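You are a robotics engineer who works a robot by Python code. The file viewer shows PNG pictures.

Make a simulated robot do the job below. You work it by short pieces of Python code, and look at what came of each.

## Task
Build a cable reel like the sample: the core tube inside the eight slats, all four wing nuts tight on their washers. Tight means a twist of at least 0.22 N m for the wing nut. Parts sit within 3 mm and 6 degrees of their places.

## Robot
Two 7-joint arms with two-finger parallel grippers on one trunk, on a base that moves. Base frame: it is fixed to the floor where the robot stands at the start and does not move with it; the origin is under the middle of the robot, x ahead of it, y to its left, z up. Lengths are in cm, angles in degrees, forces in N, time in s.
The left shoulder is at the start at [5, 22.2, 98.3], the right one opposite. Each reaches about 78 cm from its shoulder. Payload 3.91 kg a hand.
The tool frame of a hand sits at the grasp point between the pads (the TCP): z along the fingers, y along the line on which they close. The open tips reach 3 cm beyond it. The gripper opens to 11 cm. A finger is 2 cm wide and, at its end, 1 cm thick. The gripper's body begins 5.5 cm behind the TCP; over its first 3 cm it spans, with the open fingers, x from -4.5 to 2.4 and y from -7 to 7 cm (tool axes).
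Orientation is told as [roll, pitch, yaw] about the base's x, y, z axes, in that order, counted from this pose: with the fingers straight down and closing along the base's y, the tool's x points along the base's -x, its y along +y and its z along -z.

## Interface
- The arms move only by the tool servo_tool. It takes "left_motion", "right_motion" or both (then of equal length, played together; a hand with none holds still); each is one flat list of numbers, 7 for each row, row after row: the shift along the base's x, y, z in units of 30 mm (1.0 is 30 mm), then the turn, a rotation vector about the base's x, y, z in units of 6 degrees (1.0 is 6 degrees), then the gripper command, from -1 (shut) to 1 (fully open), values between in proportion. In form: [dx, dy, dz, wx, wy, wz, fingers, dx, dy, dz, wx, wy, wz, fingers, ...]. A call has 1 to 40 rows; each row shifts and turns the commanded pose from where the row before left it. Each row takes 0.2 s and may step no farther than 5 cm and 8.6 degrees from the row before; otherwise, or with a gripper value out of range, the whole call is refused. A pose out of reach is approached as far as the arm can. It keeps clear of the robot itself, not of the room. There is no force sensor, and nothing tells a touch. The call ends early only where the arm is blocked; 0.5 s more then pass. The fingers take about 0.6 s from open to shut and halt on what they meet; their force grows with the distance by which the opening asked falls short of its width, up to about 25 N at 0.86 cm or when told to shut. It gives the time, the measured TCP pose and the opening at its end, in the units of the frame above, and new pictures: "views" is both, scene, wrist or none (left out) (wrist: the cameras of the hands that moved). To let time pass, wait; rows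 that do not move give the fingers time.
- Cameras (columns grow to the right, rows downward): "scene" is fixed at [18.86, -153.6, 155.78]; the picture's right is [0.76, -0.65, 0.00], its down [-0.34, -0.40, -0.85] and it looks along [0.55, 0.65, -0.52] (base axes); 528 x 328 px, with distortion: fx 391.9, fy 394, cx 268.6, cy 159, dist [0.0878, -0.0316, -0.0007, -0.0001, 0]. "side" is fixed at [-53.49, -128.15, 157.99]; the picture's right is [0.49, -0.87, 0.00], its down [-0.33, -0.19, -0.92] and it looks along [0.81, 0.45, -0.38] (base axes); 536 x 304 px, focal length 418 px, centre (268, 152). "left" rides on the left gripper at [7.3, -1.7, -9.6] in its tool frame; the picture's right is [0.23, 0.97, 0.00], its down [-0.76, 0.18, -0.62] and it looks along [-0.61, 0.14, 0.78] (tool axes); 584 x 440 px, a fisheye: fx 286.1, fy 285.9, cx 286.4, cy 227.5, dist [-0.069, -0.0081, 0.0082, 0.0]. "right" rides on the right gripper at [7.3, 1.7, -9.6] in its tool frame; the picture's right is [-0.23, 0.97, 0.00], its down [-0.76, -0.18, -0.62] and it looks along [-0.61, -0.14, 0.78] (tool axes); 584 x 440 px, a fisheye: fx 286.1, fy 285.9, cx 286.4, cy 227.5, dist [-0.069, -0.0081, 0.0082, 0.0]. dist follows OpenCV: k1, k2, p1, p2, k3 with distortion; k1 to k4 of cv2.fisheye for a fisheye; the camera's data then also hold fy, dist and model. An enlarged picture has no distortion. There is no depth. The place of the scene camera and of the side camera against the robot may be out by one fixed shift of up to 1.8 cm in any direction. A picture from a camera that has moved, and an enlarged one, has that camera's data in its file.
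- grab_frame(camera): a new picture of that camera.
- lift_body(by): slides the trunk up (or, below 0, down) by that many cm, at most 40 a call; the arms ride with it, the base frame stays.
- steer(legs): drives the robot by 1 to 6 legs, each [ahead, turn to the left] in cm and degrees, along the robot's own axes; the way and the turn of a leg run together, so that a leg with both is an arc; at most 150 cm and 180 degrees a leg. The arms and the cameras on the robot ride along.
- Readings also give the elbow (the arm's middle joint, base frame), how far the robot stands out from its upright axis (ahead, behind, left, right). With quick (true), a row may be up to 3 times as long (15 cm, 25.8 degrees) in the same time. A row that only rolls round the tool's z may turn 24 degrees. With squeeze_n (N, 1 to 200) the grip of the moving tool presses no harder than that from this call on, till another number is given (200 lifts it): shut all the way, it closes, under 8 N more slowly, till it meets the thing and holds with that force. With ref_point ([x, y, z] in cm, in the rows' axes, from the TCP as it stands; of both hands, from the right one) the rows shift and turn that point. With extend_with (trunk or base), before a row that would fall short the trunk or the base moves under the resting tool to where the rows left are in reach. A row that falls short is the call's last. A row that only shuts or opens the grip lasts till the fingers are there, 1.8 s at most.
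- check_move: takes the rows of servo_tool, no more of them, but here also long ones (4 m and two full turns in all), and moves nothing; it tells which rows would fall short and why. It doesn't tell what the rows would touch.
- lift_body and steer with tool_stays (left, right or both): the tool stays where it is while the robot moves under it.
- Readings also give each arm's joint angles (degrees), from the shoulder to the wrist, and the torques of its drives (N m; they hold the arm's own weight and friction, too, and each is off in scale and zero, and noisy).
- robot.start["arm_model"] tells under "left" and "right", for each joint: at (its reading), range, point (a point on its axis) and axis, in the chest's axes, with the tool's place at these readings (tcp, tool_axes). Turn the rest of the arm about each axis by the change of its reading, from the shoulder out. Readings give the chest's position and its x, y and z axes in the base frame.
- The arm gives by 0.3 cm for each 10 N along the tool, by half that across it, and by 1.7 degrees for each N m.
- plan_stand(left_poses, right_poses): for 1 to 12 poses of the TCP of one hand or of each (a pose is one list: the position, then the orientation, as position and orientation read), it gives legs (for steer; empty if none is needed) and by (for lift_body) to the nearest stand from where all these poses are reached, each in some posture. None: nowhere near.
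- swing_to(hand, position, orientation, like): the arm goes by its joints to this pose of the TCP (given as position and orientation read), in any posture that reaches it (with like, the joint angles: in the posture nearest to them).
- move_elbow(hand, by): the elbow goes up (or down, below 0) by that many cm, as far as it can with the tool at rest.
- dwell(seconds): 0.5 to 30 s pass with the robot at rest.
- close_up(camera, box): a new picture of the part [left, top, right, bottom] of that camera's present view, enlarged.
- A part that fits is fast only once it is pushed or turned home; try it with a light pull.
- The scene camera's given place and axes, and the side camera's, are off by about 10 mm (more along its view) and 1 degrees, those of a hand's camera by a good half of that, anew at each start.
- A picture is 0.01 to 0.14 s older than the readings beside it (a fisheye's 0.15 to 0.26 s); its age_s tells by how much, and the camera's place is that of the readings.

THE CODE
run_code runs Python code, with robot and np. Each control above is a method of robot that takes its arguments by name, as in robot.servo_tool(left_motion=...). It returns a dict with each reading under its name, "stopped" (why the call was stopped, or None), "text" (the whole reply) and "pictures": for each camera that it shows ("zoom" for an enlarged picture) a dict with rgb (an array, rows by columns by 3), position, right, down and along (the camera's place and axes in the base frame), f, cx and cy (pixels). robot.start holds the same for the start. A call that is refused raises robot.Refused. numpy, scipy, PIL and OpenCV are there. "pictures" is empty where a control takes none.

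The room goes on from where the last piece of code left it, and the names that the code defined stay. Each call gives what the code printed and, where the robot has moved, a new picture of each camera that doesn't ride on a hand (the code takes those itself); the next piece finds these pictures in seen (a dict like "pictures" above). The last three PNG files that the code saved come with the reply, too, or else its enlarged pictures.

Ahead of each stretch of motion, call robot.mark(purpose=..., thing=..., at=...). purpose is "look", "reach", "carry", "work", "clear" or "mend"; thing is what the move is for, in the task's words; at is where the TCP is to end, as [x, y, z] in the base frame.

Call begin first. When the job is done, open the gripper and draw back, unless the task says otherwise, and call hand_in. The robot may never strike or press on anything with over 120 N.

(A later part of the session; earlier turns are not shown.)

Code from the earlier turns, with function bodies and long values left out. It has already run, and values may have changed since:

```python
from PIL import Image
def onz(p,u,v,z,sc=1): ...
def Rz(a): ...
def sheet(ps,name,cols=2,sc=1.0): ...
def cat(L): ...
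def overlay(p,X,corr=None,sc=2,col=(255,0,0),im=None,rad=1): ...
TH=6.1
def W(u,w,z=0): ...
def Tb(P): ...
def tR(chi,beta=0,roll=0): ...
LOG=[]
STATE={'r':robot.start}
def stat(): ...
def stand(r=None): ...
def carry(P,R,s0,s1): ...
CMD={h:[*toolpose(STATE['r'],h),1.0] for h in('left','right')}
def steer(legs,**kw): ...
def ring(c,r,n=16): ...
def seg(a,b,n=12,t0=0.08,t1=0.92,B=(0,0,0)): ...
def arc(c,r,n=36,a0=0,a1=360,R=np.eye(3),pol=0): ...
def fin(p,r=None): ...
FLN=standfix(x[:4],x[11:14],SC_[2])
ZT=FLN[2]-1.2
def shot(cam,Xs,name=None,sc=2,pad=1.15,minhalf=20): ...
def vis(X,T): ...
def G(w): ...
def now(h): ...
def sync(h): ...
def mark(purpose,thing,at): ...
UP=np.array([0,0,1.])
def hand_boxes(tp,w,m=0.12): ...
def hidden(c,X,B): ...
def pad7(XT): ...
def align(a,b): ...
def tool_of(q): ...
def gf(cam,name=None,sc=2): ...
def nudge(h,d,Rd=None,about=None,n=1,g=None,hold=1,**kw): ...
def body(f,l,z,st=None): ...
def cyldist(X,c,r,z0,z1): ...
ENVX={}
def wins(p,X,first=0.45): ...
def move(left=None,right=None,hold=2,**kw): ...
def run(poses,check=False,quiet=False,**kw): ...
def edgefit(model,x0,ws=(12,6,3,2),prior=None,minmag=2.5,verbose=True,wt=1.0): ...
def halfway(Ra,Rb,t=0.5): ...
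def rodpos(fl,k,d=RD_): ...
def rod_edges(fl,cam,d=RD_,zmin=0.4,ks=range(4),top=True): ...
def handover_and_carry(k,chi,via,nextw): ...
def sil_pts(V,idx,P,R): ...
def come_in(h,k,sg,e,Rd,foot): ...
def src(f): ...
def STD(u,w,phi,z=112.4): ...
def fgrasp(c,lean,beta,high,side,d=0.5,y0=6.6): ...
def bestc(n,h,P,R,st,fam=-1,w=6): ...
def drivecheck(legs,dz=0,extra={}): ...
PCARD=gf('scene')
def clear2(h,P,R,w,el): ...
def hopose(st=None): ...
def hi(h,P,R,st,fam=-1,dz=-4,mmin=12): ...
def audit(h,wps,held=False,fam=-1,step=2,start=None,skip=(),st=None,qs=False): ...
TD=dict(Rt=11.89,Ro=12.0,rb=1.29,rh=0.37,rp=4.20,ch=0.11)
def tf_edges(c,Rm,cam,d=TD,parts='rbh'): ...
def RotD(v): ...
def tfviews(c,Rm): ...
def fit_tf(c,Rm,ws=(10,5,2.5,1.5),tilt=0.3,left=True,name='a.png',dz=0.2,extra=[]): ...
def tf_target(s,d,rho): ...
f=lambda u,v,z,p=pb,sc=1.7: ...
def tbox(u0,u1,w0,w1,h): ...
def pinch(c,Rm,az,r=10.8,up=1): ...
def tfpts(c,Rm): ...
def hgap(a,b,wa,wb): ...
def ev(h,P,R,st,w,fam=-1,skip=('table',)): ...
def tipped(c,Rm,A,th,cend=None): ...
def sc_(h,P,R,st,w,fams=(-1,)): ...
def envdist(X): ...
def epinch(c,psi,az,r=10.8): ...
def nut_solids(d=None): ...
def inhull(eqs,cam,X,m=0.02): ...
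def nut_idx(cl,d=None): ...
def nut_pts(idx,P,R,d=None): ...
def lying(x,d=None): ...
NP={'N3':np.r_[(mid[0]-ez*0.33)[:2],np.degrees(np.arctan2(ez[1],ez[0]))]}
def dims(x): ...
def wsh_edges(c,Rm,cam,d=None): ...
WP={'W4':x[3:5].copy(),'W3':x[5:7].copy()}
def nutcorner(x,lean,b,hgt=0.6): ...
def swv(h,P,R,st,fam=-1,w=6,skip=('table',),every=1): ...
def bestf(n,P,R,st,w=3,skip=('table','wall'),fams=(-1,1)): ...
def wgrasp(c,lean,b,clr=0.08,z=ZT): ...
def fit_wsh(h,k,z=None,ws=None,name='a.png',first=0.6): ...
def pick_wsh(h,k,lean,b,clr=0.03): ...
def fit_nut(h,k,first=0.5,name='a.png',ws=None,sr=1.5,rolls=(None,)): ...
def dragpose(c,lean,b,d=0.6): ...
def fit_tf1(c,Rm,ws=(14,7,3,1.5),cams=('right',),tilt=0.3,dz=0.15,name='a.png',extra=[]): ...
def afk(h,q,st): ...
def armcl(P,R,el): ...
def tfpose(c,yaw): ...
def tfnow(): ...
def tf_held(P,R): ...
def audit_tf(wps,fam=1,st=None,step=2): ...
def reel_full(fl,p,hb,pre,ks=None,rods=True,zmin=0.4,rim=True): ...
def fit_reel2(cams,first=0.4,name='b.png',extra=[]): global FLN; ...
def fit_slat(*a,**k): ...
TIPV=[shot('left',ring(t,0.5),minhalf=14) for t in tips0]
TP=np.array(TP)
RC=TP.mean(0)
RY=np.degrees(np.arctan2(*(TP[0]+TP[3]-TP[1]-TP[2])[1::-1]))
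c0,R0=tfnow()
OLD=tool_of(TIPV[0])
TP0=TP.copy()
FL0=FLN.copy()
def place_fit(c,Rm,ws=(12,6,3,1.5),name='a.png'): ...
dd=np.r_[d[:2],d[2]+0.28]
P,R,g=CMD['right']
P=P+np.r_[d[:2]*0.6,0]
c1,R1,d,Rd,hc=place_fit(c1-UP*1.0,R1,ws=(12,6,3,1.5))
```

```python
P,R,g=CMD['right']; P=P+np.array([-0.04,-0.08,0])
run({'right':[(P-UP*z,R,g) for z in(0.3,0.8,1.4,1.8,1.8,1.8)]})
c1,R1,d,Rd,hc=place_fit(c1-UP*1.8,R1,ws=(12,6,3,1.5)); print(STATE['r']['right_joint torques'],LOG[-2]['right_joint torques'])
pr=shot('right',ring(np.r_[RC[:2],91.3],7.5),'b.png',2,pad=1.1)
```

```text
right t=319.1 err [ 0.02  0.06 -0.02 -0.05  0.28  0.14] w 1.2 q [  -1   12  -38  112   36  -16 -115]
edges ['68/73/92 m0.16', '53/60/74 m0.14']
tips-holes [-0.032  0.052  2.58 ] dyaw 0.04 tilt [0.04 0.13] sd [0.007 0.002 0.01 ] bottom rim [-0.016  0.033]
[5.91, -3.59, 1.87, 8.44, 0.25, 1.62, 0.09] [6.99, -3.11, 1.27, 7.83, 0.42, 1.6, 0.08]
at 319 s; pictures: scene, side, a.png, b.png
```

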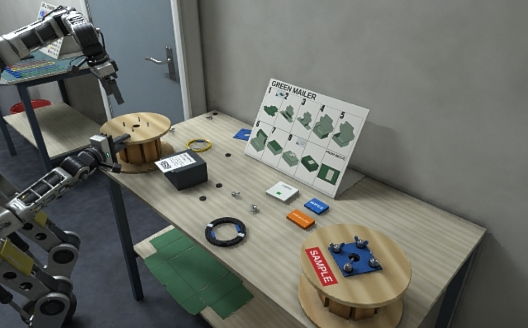

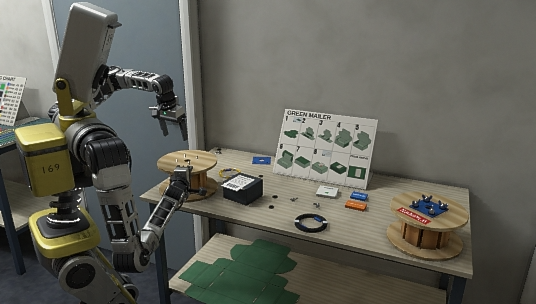

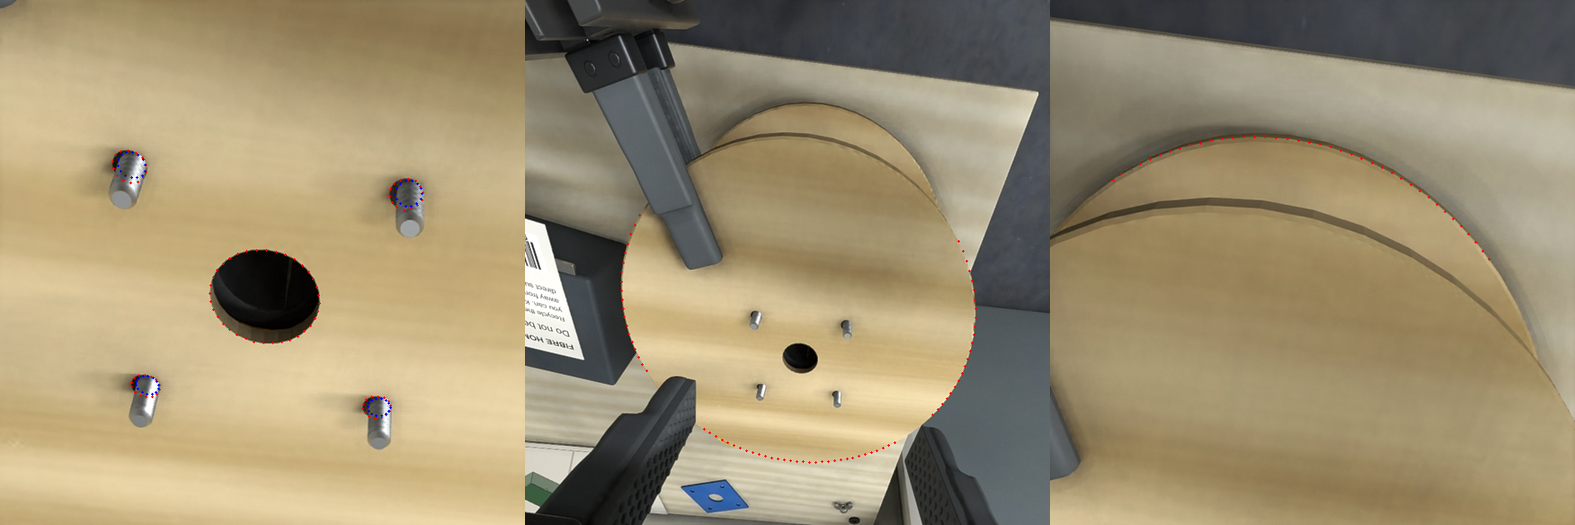

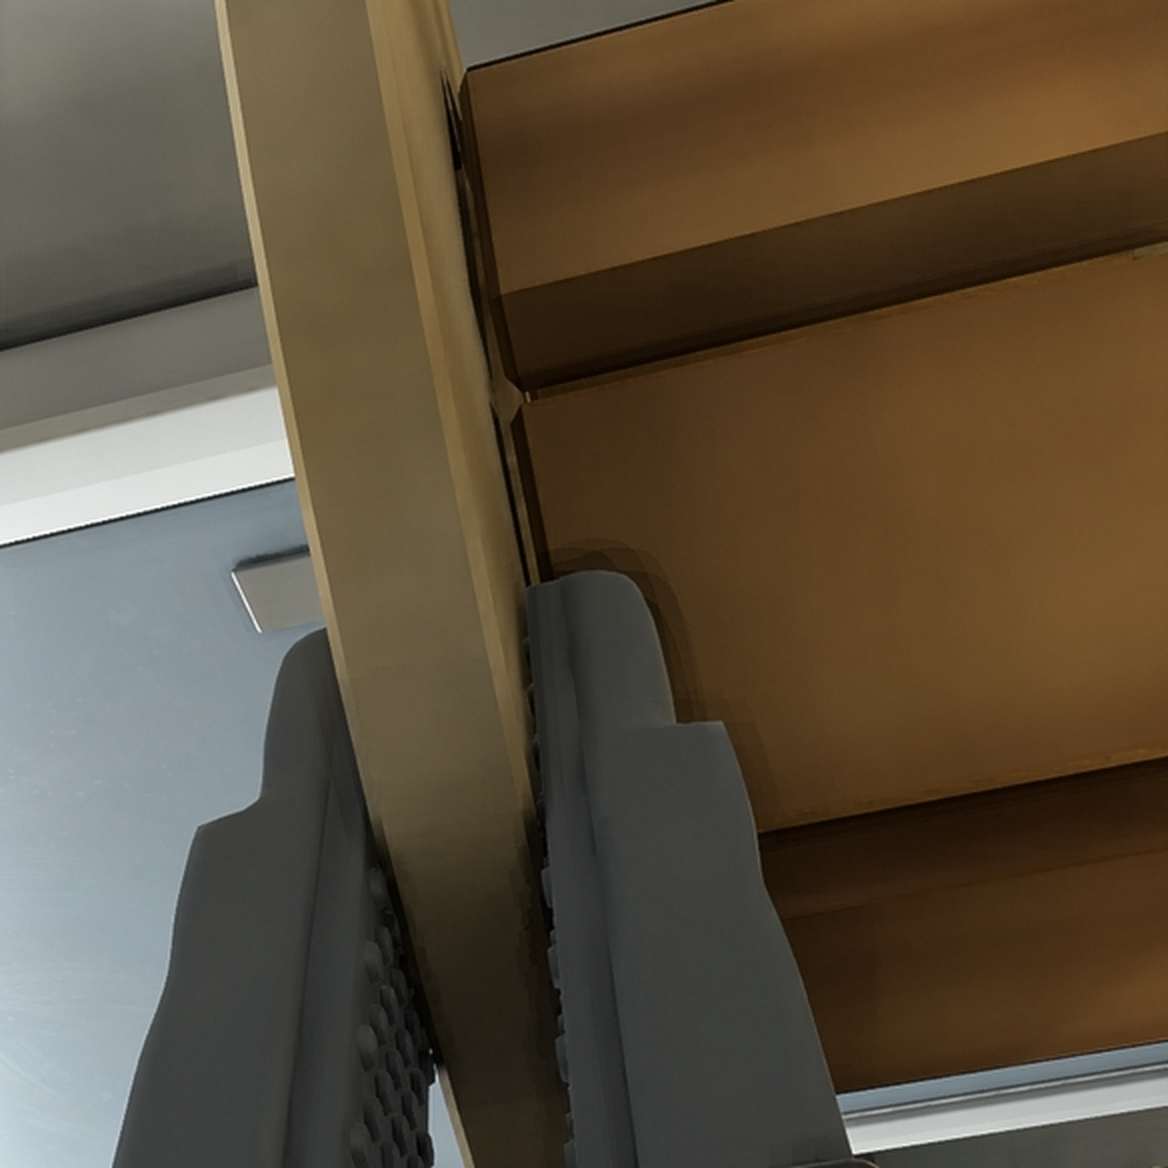

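```python
P,R,g=CMD['right']; P=P+np.array([-0.01,0.01,0])
run({'right':[(P-UP*z,R,g) for z in(0.15,0.35,0.6,0.9,0.9,0.9)]})
c1,R1,d,Rd,hc=place_fit(c1-UP*0.8,R1,ws=(12,6,3,1.5)); print(STATE['r']['right_joint torques'],LOG[-2]['right_joint torques'])
pr=shot('right',ring(np.r_[RC[:2],91.0],7.5),'b.png',2,pad=1.1)
```

```text
right t=320.3 err [-0.02  0.05  0.11  0.18  0.26  0.31] w 1.2 q [   0   13  -39  111   36  -13 -115]
edges ['74/80/92 m0.21', '64/68/77 m0.15']
tips-holes [-0.025 -0.006  3.366] dyaw -0.06 tilt [-0.11 -0.15] sd [0.007 0.002 0.01 ] bottom rim [-0.01   0.031]
[6.23, -3.02, 2.24, 8.14, 0.1, 1.5, 0.01] [5.91, -3.59, 1.87, 8.44, 0.25, 1.62, 0.09]
at 320 s; pictures: scene, side, a.png, b.png
```

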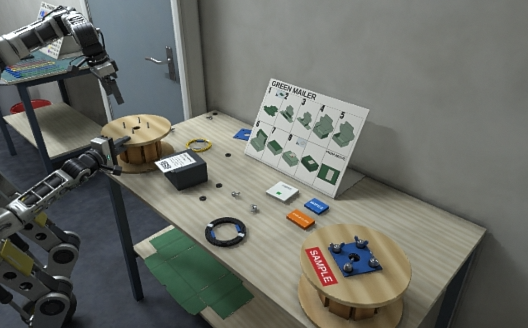

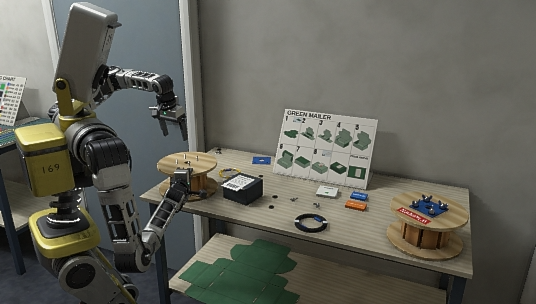

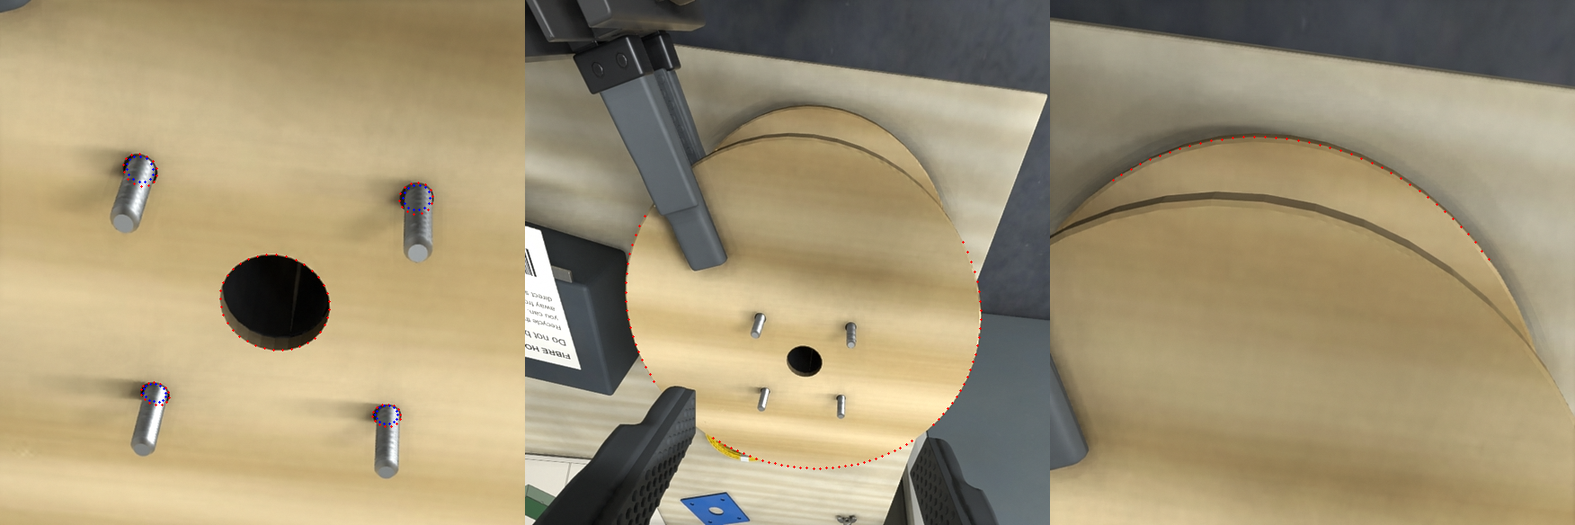

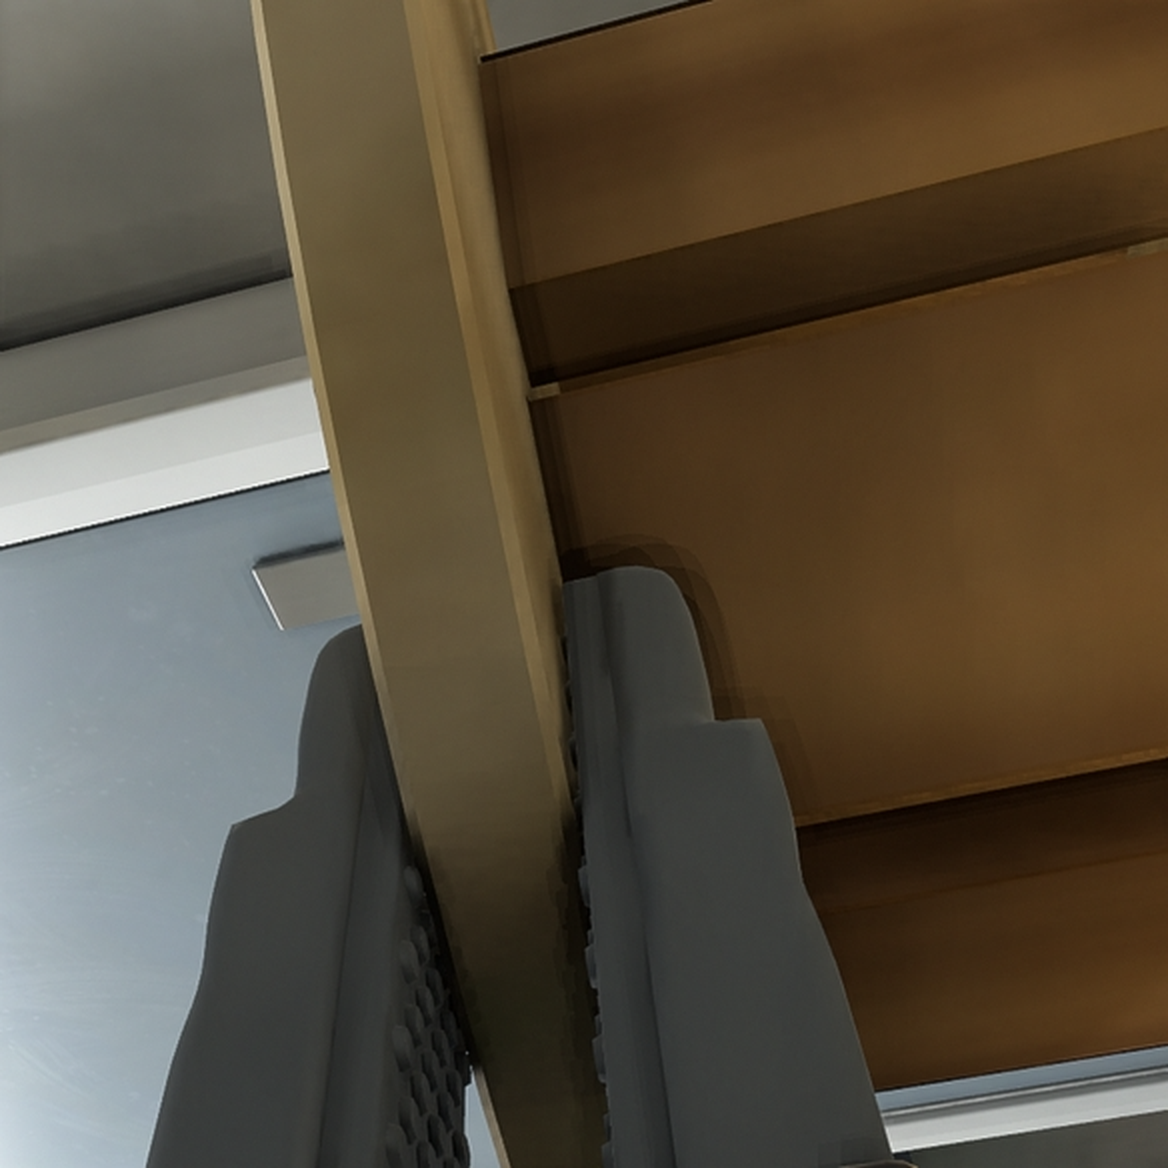

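```python
P,R,g=CMD['right']; P=P+UP*0.08; mark('clear','top flange',P-R[:,2]*6)
run({'right':[(P,R,G(3.0))]*2+[(P-R[:,2]*z,R,G(3.0)) for z in(0.6,2.2,4.2,5.6,6,6)]}); stat()
c1,R1,d,Rd,hc=place_fit(c1,R1,ws=(8,4,2,1.5))
TOP=c1.copy(); print(TOP)
pp=shot('left',ring([108.3,-36.4,80.1],8),'b.png',1.5)
```

```text
right t=323.4 err [-0.03  0.05 -0.14  0.16  0.24 -0.23] w 2.96 q [  -8   23  -37  120   37  -10 -114]
left [61.71, -24.54, 107.13] [0.0, -12.0, -1.8] w 8.95 q [108  39 -92 116  95 -94  98] el [ 11.  15. 124.]
right [53.43, -35.03, 91.21] [-90.1, 0.0, 113.3] w 2.96 q [  -8   23  -37  120   37  -10 -114] el [-48. -35.  89.]
t 323.4 base [19.32, -20.5, -23.9] chest [19.45, -20.68, 116.59] out [43.7, 29.3, 45.3, 39.7]
edges ['79/80/92 m0.17', '66/70/82 m0.21']
tips-holes [ 0.001 -0.015  3.414] dyaw -0.08 tilt [-0.07 -0.25] sd [0.006 0.002 0.009] bottom rim [-0.001  0.026]
[ 67.19  -25.192  91.884]
at 323 s; pictures: scene, side, a.png, b.png
```

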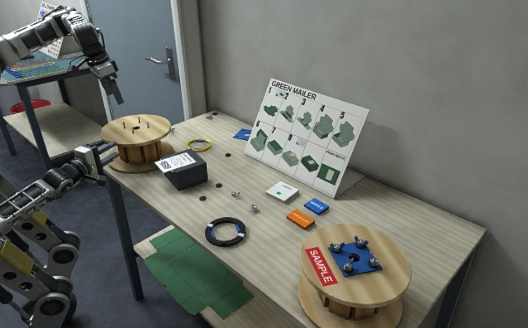

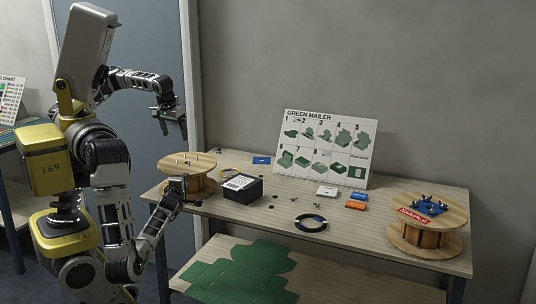

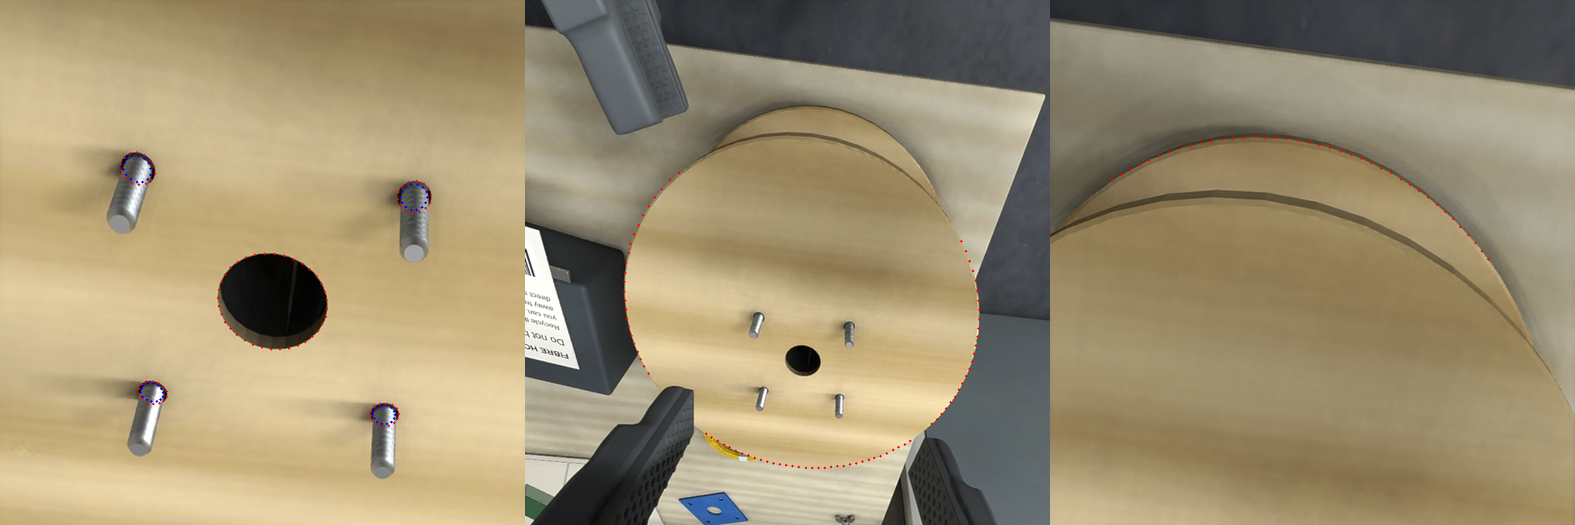

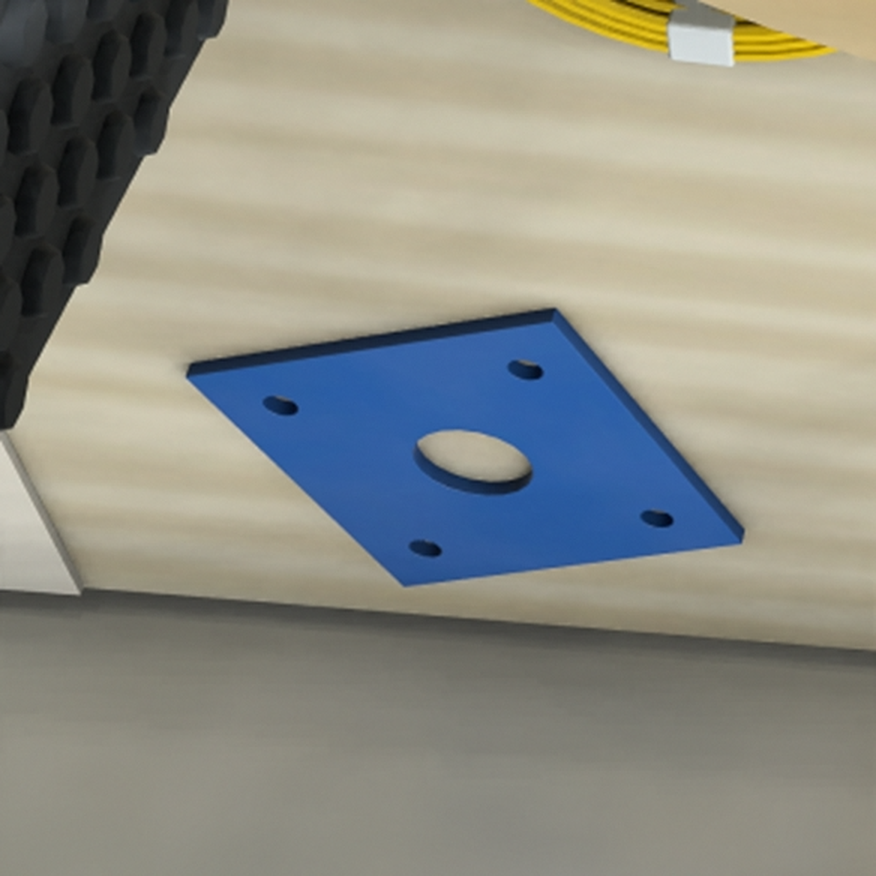

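```python
PD=dict(a=4.35,t=0.3,rb=1.29,rh=0.36)
def pl_edges(c,Rm,cam,d=None,holes=True):
    d=d or PD; L=[]; cl=Rm.T@(cam-c)
    for k in range(4):
        Rk=Rm@Rz(90*k); front=(Rz(90*k).T@cl)[0]>d['a']; z=-d['t'] if front else 0
        L.append(pad7(seg(c+Rk@[d['a'],-d['a'],z],c+Rk@[d['a'],d['a'],z],24,.05,.95)))
    for cc,r,n in [(c,d['rb'],28)]+([(c+Rm@Rz(45+90*k)@[4.2,0,0],d['rh'],12) for k in range(4)] if holes else []):
        X,T=arc(cc,r,n,R=Rm); L.append((X,np.c_[T,np.ones(n)]))
    return cat(L)
cs=np.array([onz(pp,u,v,ZT+.3,1.5) for u,v in((186,377),(555,320),(743,543),(405,586))]); c=cs.mean(0); e_=cs[1]-cs[0]; yaw=np.degrees(np.arctan2(e_[1],e_[0]))%90; print(c,yaw,np.linalg.norm(cs-np.roll(cs,1,0),axis=1))
m=lambda x:[(pp,*pl_edges(np.r_[x[:2],ZT+x[4]+x[8]],Rz(x[2]),pp['position'],dict(a=x[3],t=x[4],rb=x[5],rh=x[6])),None)]
x,sd,_=edgefit(m,np.r_[c[:2],yaw,4.35,.3,1.29,.36,0,0],(5,3,2,1.5),prior=lambda x:[x[7],x[8]/.2]); print(x.round(3),sd.round(3)); PD=dict(a=x[3],t=x[4],rb=x[5],rh=x[6]); PLP=x[:3].copy()
ims=[overlay(pp,m(x)[0][1],None,1)]
pn2=shot('left',ring([105.1,-13.8,80.6],3),minhalf=10); pw1=shot('left',ring([109.9,-10.1,80.2],2),minhalf=10)
pn1=shot('scene',ring([85.5,-13.8,80.6],3),minhalf=6); pn2s=shot('scene',ring([105.1,-13.8,80.6],3),minhalf=6); pn1s=shot('side',ring([85.5,-13.8,80.6],3),minhalf=6)
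sheet(ims+[pn2,pw1,pn1,pn2s,pn1s],'a.png',cols=3,sc=0.9)
```

```text
[108.633 -36.079  80.206] 27.818287678869908 [8.778 8.866 8.827 8.786]
edges ['168/172/172 m0.09']
[108.546 -36.099  27.512   4.386   0.37    1.283   0.346   0.     -0.   ] [0.077 0.015 0.055 0.009 0.01  0.006 0.004 1.    0.048]
at 323 s; pictures: a.png
```

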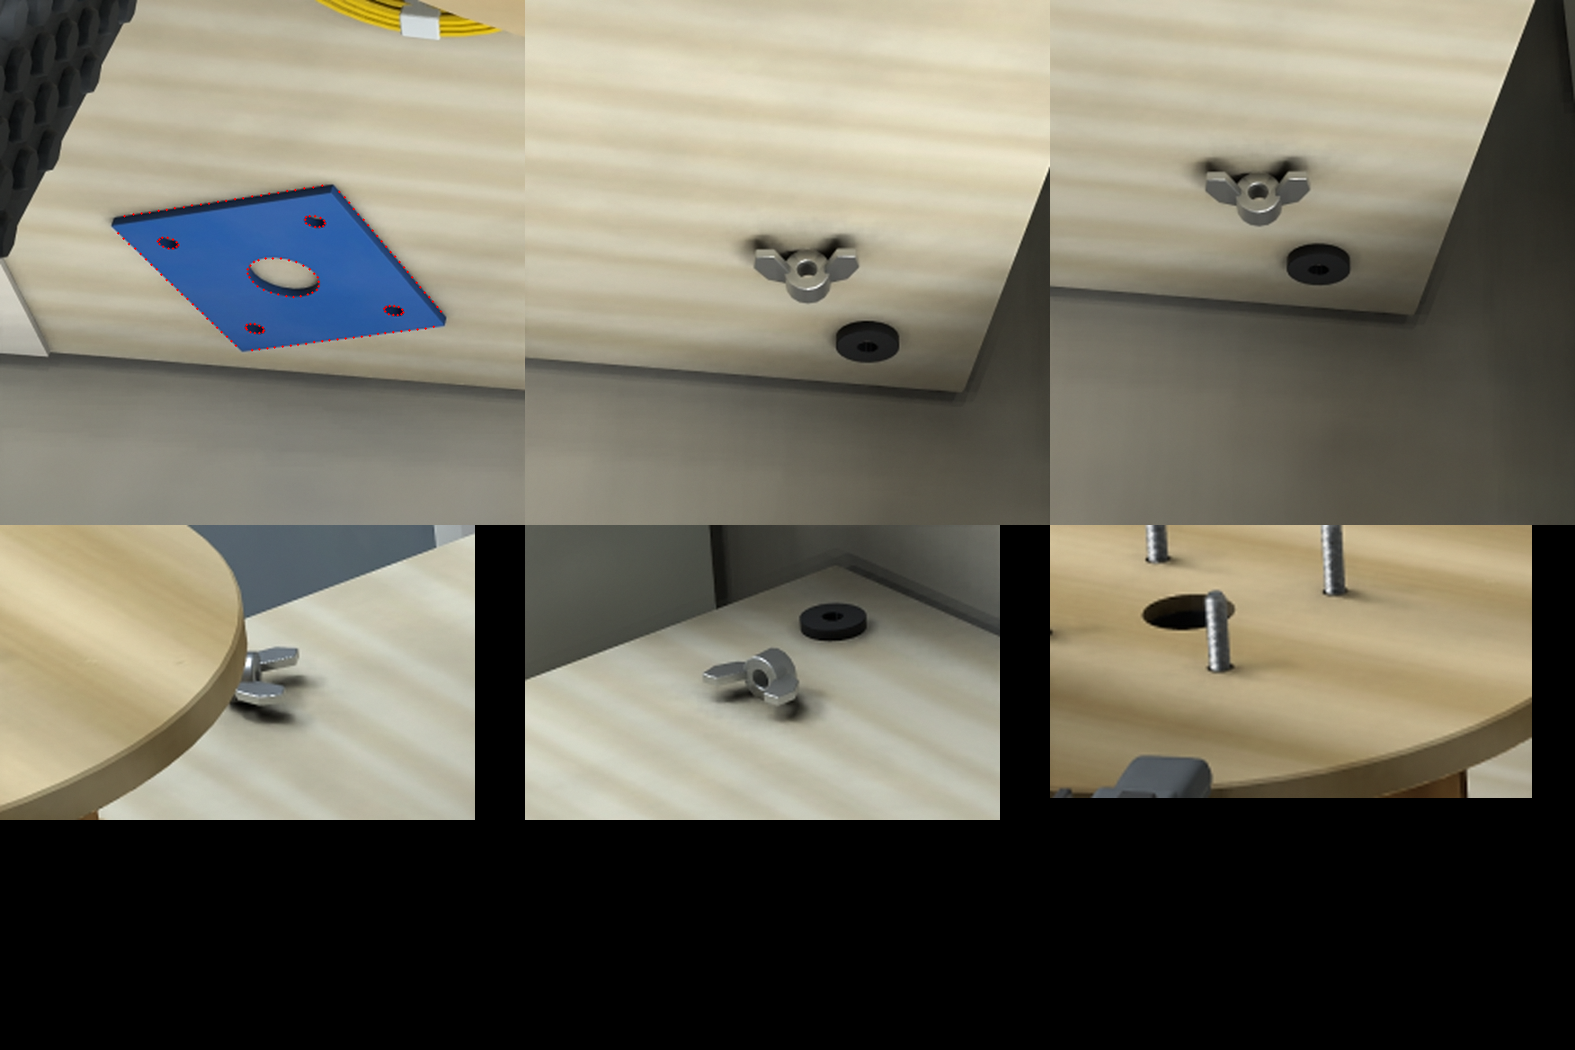

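```python
WP['W1']=onz(pw1,298,293,ZT+.42)[:2]; WP['W2']=W(36.8,-37,80)[:2]
a_,b_=onz(pn2,270,293,ZT+.9),onz(pn2,352,292,ZT+.9); sp=b_-a_; az=np.degrees(np.arctan2(sp[1],sp[0]))+90; NP['N2']=np.r_[((a_+b_)/2-Rz(az)[:,0]*1.5)[:2],az]
x=fit_nut('left','N2',0.8,'b.png')
a_,b_=onz(pn1,318,146,ZT+.9),onz(pn1,300,187,ZT+.9); sp=a_-b_; az=np.degrees(np.arctan2(sp[1],sp[0]))-90; NP['N1']=np.r_[((a_+b_)/2-Rz(az)[:,0]*1.7)[:2],az]
print({k:(Tb(np.r_[v[:2],80])[:2].round(1),round(v[2]%360)) for k,v in NP.items()},{k:Tb(np.r_[v,80])[:2].round(1) for k,v in WP.items()})
ENVX['top']=lambda X:cyldist(X,FLN,12,90.5,92.0)
for k in('small','coil'): pass
def hb_(h,P,R,st,w=3,skip=('table',)):
    L=[a for a in swv(h,P,R,st,-1,w,skip,2) if a[2][2]<20 and a[3][2]>st[2]-12]
    if not L: return 'no'
    m,c,q,el=max(L,key=lambda a:min(a[0],a[1][0]*8)); return '%d %s %s'%(m,c,q.round().astype(int))
PLc=np.r_[PLP[:2],ZT]; RT=np.array([rodpos(FLN,k)[:2] for k in range(4)])
for w_,phi,z in((-16,42,108),(-19,42,108),(-19,45,112),(-16,55,108)):
    s=STD(-24,w_,phi,z); print(w_,phi,z)
    for b in(5,9): print('  plate pick',b,hb_('right',*wgrasp(PLc,PLP[2]+180,b),s,10))
    for lean in(276,366): print('  plate put',lean,hb_('right',*wgrasp(TOP,lean,9,z=94.6),s,10,('table','rods','top','slats')),hb_('right',*wgrasp(TOP,lean,9,z=92),s,10,('table','rods','top','slats')))
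    for b in(22,33): print('  W1 pick',b,hb_('right',*wgrasp(WP['W1'],205,b),s))
    for lean in(300,340): print('  W1 put',lean,hb_('right',*wgrasp(RT[0],lean,30,z=94.5),s,3,('table','rods','top','slats')))
    for b in(5,10,15): print('  N2',b,hb_('right',*wgrasp(NP['N2'],NP['N2'][2],b),s))
```

```text
N2 [105.99 -12.98 196.24  -0.01  -0.31   1.99] moved [ 0.08  0.05 -0.01] good [np.float64(0.86)]
{'N3': (array([ 21.2, -68.5]), 138), 'N4': (array([ 20.6, -58.2]), 8), 'N2': (array([53.6, -6.5]), 196), 'N1': (array([32.6, -4.8]), 320)} {'W4': array([ 13.1, -51.9]), 'W3': array([ 21.3, -50. ]), 'W1': array([57.4, -4. ]), 'W2': array([ 36.8, -37. ])}
-16 42 108
  plate pick 5 23 (1.4, 'wall') [ 62  49 -15  30  36 -91 -14]
  plate pick 9 23 (1.7, 'wall') [ 55  49  -8  39  35 -91 -12]
  plate put 276 4 (10.2, 'box') [  65   72  -40  140  103 -104   19] 2 (7.0, 'box') [  49   69  -29  141   96 -106   18]
  plate put 366 13 (10.3, 'box') [100  72 -82 131 114 -99 -75] 11 (8.7, 'box') [  82   72  -67  132  108 -101  -75]
  W1 pick 22 no
  W1 pick 33 28 (1.6, 'wall') [ 73  35 -65  34  57 -56  24]
  W1 put 300 13 (2.3, 'box') [ 26  64   1 130 102 -99 -21]
  W1 put 340 28 (13.6, 'flange') [ 119   75 -111  116  128  -84  -73]
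  N2 5 no
  N2 10 no
  N2 15 9 (2.9, 'rods') [ 76  22 -13  15  14 -76  15]
-19 42 108
  plate pick 5 23 (1.4, 'wall') [ 64  45 -15  29  34 -92 -12]
  plate pick 9 23 (1.7, 'wall') [ 57  46  -8  39  33 -92 -10]
  plate put 276 7 (10.2, 'box') [  72   65  -49  136  100 -104   22] 6 (6.9, 'box') [  59   63  -40  138   93 -106   21]
  plate put 366 16 (10.3, 'box') [114  65 -98 127 115 -93 -75] 15 (8.7, 'box') [100  66 -88 129 109 -94 -74]
  W1 pick 22 no
  W1 pick 33 14 (1.6, 'wall') [ 71  21 -25  20  23 -58  14]
  W1 put 300 15 (2.3, 'box') [ 36  60 -11 128  98 -99 -18]
  W1 put 340 31 (13.6, 'flange') [ 110   69 -101  113  127  -83  -70]
  N2 5 no
  N2 10 no
  N2 15 no
-19 45 112
  plate pick 5 24 (1.4, 'wall') [ 56  48 -12  31  36 -88 -12]
  plate pick 9 27 (1.7, 'wall') [ 48  49  -4  39  35 -87 -10]
  plate put 276 3 (10.2, 'box') [  49   67  -32  141   92 -105   21] 2 (7.0, 'box') [  37   64  -25  142   84 -107   19]
  plate put 366 12 (10.3, 'box') [ 79  70 -67 132 104 -99 -72] 11 (8.7, 'box') [ 72  70 -66 132  99 -97 -73]
  W1 pick 22 no
  W1 pick 33 18 (1.6, 'wall') [ 64  22  -8  24  11 -56  11]
  W1 put 300 12 (6.3, 'box') [ 17  65  -1 132  95 -91 -22]
  W1 put 340 27 (13.6, 'flange') [ 95  76 -91 116 121 -82 -70]
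  N2 5 no
  N2 10 no
  N2 15 no
-16 55 108
  plate pick 5 19 (1.4, 'wall') [ 27  65  11  46  46 -96 -11]
  plate pick 9 21 (1.7, 'wall') [ 20  64  19  52  46 -94 -10]
  plate put 276 no no
  plate put 366 3 (10.3, 'box') [ 150   95 -125  140  116 -106  -72] 2 (8.7, 'box') [ 145   97 -126  142  110 -104  -74]
  W1 pick 22 31 (-0.0, 'wall') [ 62  48 -33  38  45 -73  16]
  W1 pick 33 51 (1.6, 'wall') [ 55  59 -47  57  53 -61  32]
  W1 put 300 6 (2.3, 'box') [ 154  117 -123  138  108  -99  -23]
  W1 put 340 19 (13.3, 'box') [ 95  98 -81 125 126 -91 -69]
  N2 5 22 (2.4, 'top') [ 68  45 -32  28  44 -89  18]
  N2 10 32 (2.9, 'wall') [ 67  53 -52  40  62 -83  27]
  N2 15 36 (3.5, 'wall') [ 64  58 -55  50  64 -78  34]
at 323 s; pictures: b.png
```

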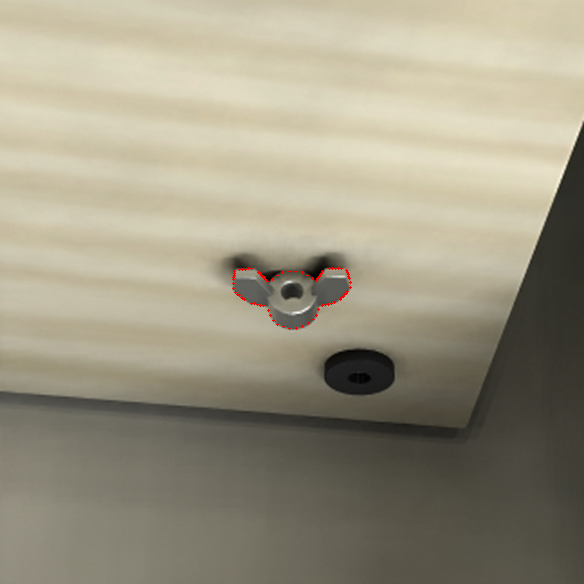

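```python
st=stand(); sync('right'); P,R,g=CMD['right']; C1=STD(-24,-17,48,110)
print(hb_('right',*wgrasp(PLc,PLP[2]+180,5),C1,10))
s=STD(-24,-17,20,110)
for lean in(276,186): print(lean,hb_('right',*wgrasp(TOP,lean,5,z=94.6),s,10,('table','rods','top','slats')))
Pw,Rw=carry(W(38,-28,97),tR(215,12),C1,st); Pw[2]=103.6; print(Tb(Pw))
wr=[(P-R[:,2]*3+UP*1,R,None,3),(Pw,Rw,G(10.2))]; audit('right',wr,qs=True); move(right=wr,check=True)
d_=Tb(C1[:3])-Tb(st[:3]); hd=np.degrees(np.arctan2(d_[1],d_[0])); print(d_,hd)
```

```text
22 (1.4, 'wall') [ 48  55  -5  38  40 -92 -12]
276 24 (13.6, 'flange') [106  41 -94 120 103 -85   9]
186 23 (10.4, 'box') [ 112   36 -100  120  102  -85  102]
[-30.797 -67.893 103.6  ]
right 13/3.1to[-61 -66  36] 12/7.1[-62 -69  36] 7/11.7[-58 -77  44] 0/14.1[-52 -79  51] -1/16.5 -1/19.1 -1/21.8 -1/24.3 2/26.9[ 57 -76  19] 15/29.4[ 72 -80  22] 22/31.9[ 79 -93  21] 16/33.1[ 81 -98  21] 16/33.1[ 81 -98  21]
25 rows: right hand would fall short: row 8, 9, 10, 11, 12, 13, 14, 15, 16, 17, 18, 19, 20, 21, 22, 23 (row 8: joint 4 at its end (1 is at the shoulder); short by 2.5 cm and 7.0 degrees; another posture of the arm reaches the last pose; with extend_with the robot looks for a place from which the rows are in reach)
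[  9.267 -12.027  -6.59 ] -52.38549305654475
at 323 s; pictures: scene, side
```

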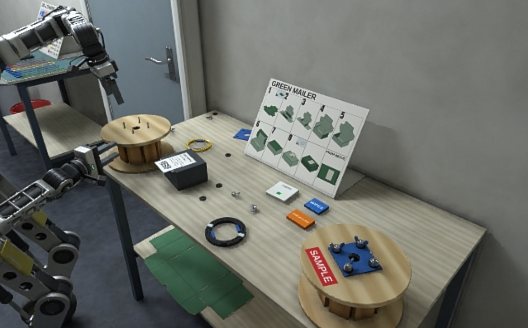

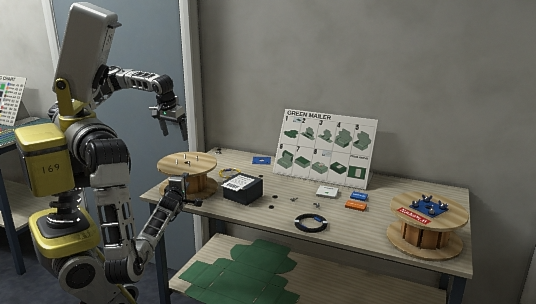

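```python
Pw,Rw=body(34,-45,104),tR(st[3]+160,12)
wr=[(P-R[:,2]*2.5+UP*1,R,None,3),(body(44,-14,96),halfway(R,Rw,0.35)),(body(43,-32,100),halfway(R,Rw,0.75)),(Pw,Rw,G(10.2))]; audit('right',wr,qs=True); ok=move(right=wr,check=True)
```

```text
right 13/3.0to[-61 -67  36] 14/5.5[-59 -68  38] 13/8.0[-49 -74  46] 11/8.9[-36 -75  53] 9/9.1[-22 -74  55] 5/11.8[ -6 -73  55] 4/15.6[ 12 -73  52] 6/17.6[ 31 -76  48] 10/19.9[ 49 -79  46] 14/23.6[ 64 -88  42] 19/27.7[ 78 -95  40] 14/29.8[  82 -101   40] 14/29.8[  82 -101   40]
25 rows: every row is in reach
at 323 s; pictures: scene, side
```

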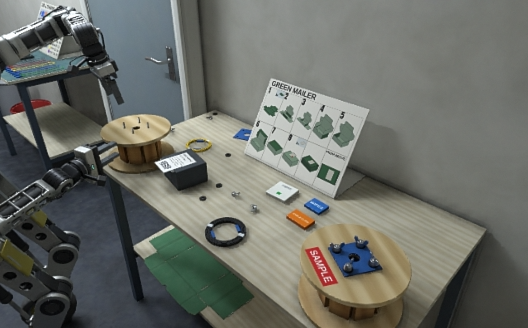

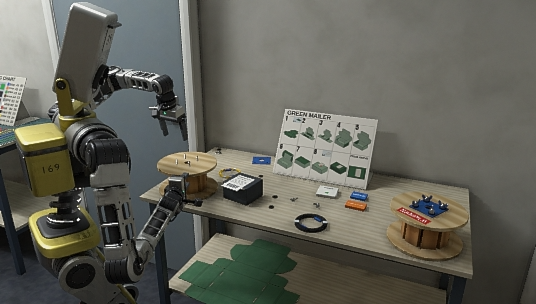

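```python
PLg,RLg=wgrasp(PLc,PLP[2]+180,5); mark('reach','blue plate',PLg); move(right=wr,hold=0); stat()
ph=stand()[3]-TH; legs=[[0,hd-ph],[14.9,0],[0,48-hd]]; drivecheck(legs)
```

```text
right t=330.1 err [-0.19 -0.03 -0.07 -0.12 -0.38  0.12] w 10.19 q [  -6   73   32  118   77 -110   38]
left [61.73, -24.54, 107.18] [0.0, -12.1, -1.8] w 8.95 q [108  39 -92 116  95 -94  98] el [ 11.  15. 124.]
right [32.37, -75.48, 104.02] [0.2, -12.4, -43.6] w 10.19 q [  -6   73   32  118   77 -110   38] el [-54. -52. 108.]
t 330.1 base [19.32, -20.5, -23.9] chest [19.43, -20.76, 116.49] out [43.7, 29.3, 45.3, 57.4]
end [-24.2 -16.9] 48.0 card [ 1.   3.   5.3  9.6 13.1 16.1 24.6 28.7 32.9 37.2  3.1  1.3] other 43.8
left (9.9, 'rods') [10.2, 10.0, 11.1, 12.3, 12.7, 13.9, 12.8, 10.0, 15.7]
right (9.7, 'top') [31.1, 36.6, 42.6, 46.6, 43.9, 41.3, 33.1, 19.5, 13.1]
at 330 s; pictures: scene, side
```

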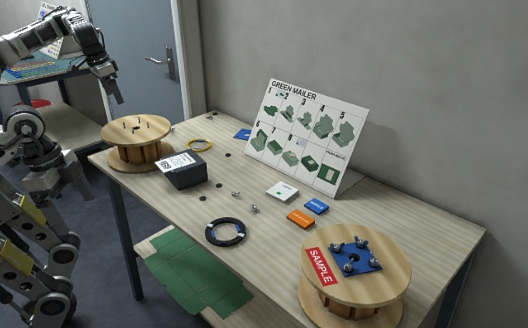

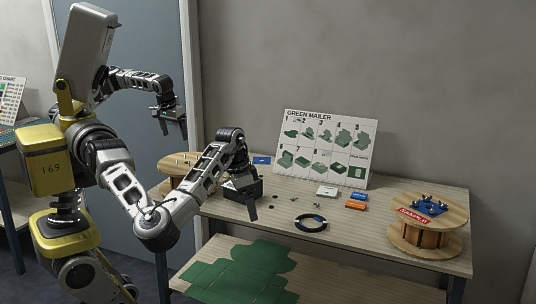

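```python
legs=[[0,hd-ph],[14.6,0],[0,48-hd]]
r=steer(legs); print(r['stopped']); stat()
a=gf('scene'); sheet([PCARD['rgb'][220:328,140:270],a['rgb'][220:328,140:270]],'b.png',sc=4)
for h in('left','right'): sync(h)
def fit_plate(h,c,Rm,first=0.6,name='a.png',dz=0.1,tilt=0.15,extra=[],ws=None):
    p=chroma_b(shot(h,ring(c,6.5))); hb=hand_boxes(now(h),STATE['r'][h+'_width'])+list(extra); V=~hidden(p['position'],pl_edges(c,Rm,p['position'])[0],hb)
    def m(x):
        X,T=pl_edges(x[:3],RotD(x[3:6])@Rm,p['position']); T[:,6]=V; return [(p,X,T,None)]
    x,sd,_=edgefit(m,np.r_[c,0,0,0],ws or wins(p,c,first),prior=lambda x:np.r_[(x[2]-c[2])/dz,x[3:5]/tilt]); R2=RotD(x[3:6])@Rm
    print('plate',x[:3].round(2),'moved',(x[:3]-c).round(2),x[3:].round(2),'yaw',np.degrees(np.arctan2(R2[1,0],R2[0,0])).round(2))
    Image.fromarray(overlay(p,vis(*m(x)[0][1:3]),None,1)).save(name); return x[:3],R2
def chroma_b(p): return p
PC,PR_=fit_plate('right',np.r_[PLP[:2],ZT+PD['t']],Rz(PLP[2]),first=1.0)
g_=fin(gf('right','c.png',1.6))
```

```text
stand [-24.414 -16.71  116.55 ] 46.2
None
left [43.48, 8.38, 107.14] [0.1, -12.0, 74.0] w 8.95 q [108  39 -92 116  95 -94  98] el [-33.  31. 124.]
right [85.83, -32.39, 104.05] [0.0, -12.4, 32.4] w 10.19 q [  -6   72   32  118   77 -110   38] el [ 16. -48. 108.]
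t 336.9 base [29.37, -31.62, 52.1] chest [29.5, -31.41, 116.55] out [43.7, 29.3, 45.3, 57.4]
edges ['137/138/138 m0.12']
plate [108.57 -36.28  80.34] moved [ 0.03 -0.19  0.06] [-0.04 -0.04 -0.03] yaw 27.48
at 337 s; pictures: scene, side, b.png, a.png, c.png
```

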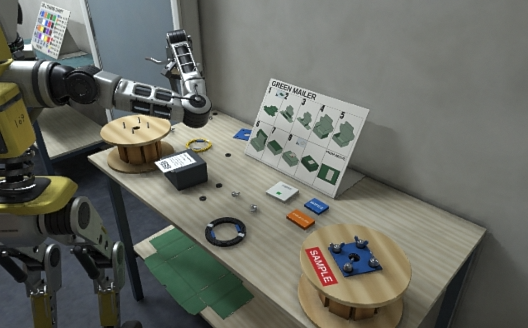

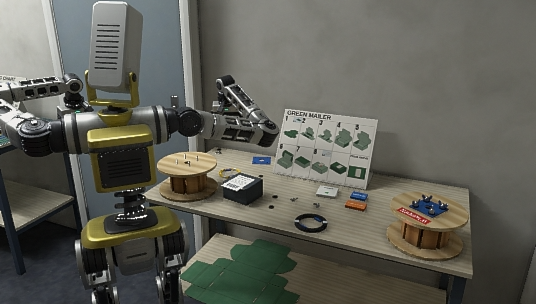

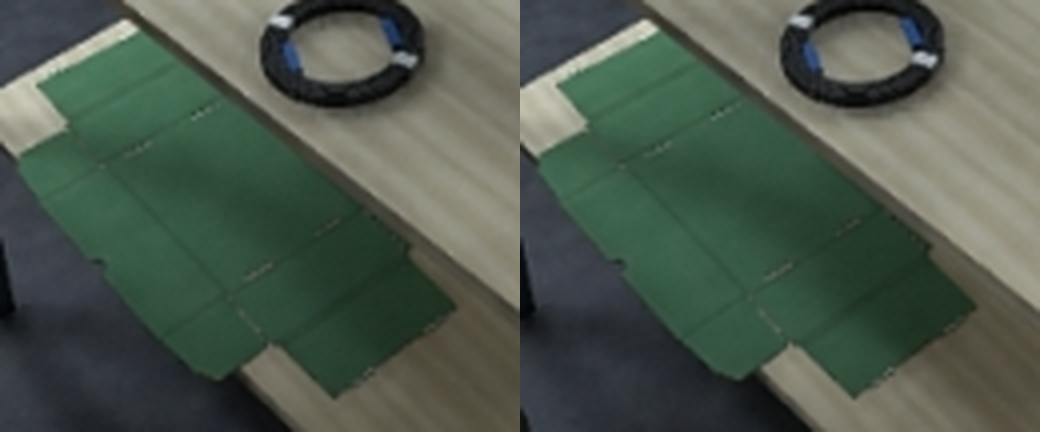

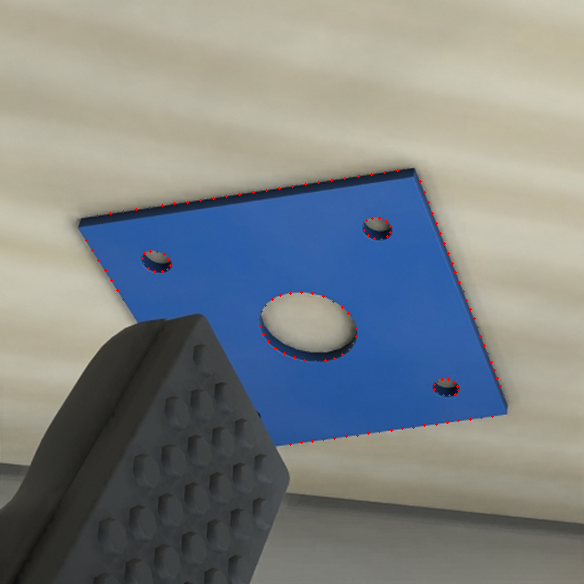

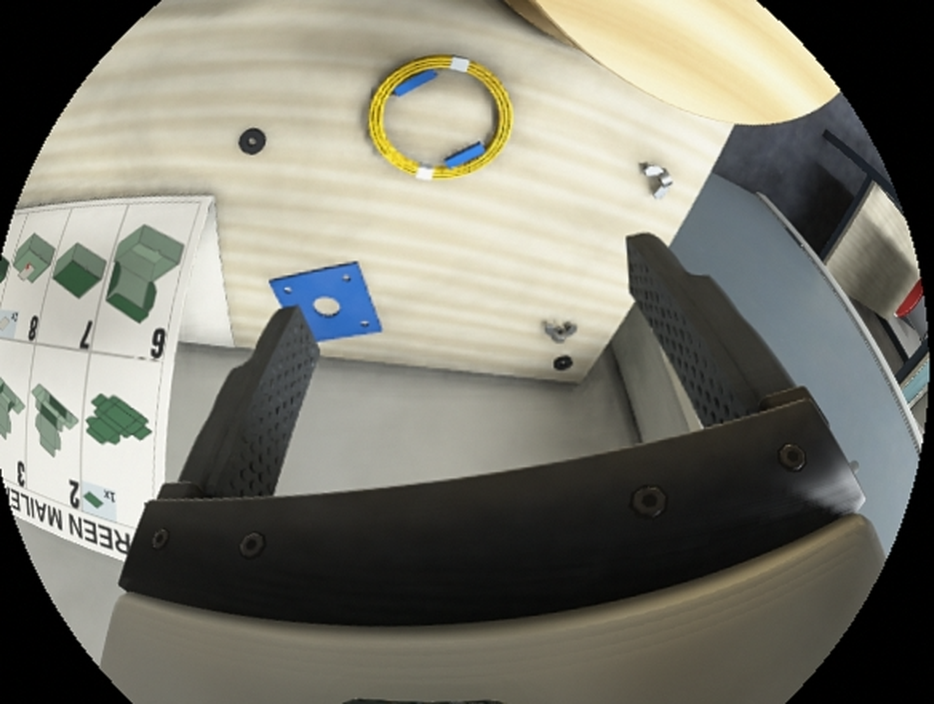

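```python
f=lambda u,v,z=ZT:Tb(onz(g_,u,v,z,1.6))[:2].round(1)
print('back edge',[f(u,v) for u,v in((240,347),(400,368),(500,377),(578,382))],'sign corner',f(214,197),f(232,346),'coil',f(441,117,ZT+.5),f(369,117,ZT+.5),f(441,179,ZT+.5))
X=onz(g_,214,197,ZT,1.6); 
for zz in(100,105,108): print(zz,f(150,545,zz))
x=fit_wsh('right','W2',first=1.2,name='b.png'); x=fit_nut('right','N1',1.0,'a.png')
pw_=shot('right',[W(61,-15,80),W(61,-25,80),W(59,-15,80),W(61,-20,83)],'c.png',1.2)
```

```text
back edge [array([ 61.5, -39.9]), array([ 62.1, -21.7]), array([ 61.8, -10.3]), array([61.3, -0.5])] sign corner [ 42.5 -40.6] [ 61.5 -40.9] coil [ 33.6 -23.2] [ 34.4 -28.2] [ 38.7 -22.1]
100 [ 79.1 -53. ]
105 [ 54.3 -41.1]
108 [ 39.4 -33.9]
edges ['39/40/40 m0.07']
W2 [ 92.8   -45.013  80.343] moved [0.28 0.07 0.02]
N1 [ 85.33 -13.13 -36.99  -0.03  -0.07   1.36] moved [0.44 0.41 2.7 ] good [np.float64(0.73)]
at 337 s; pictures: b.png, a.png, c.png
```

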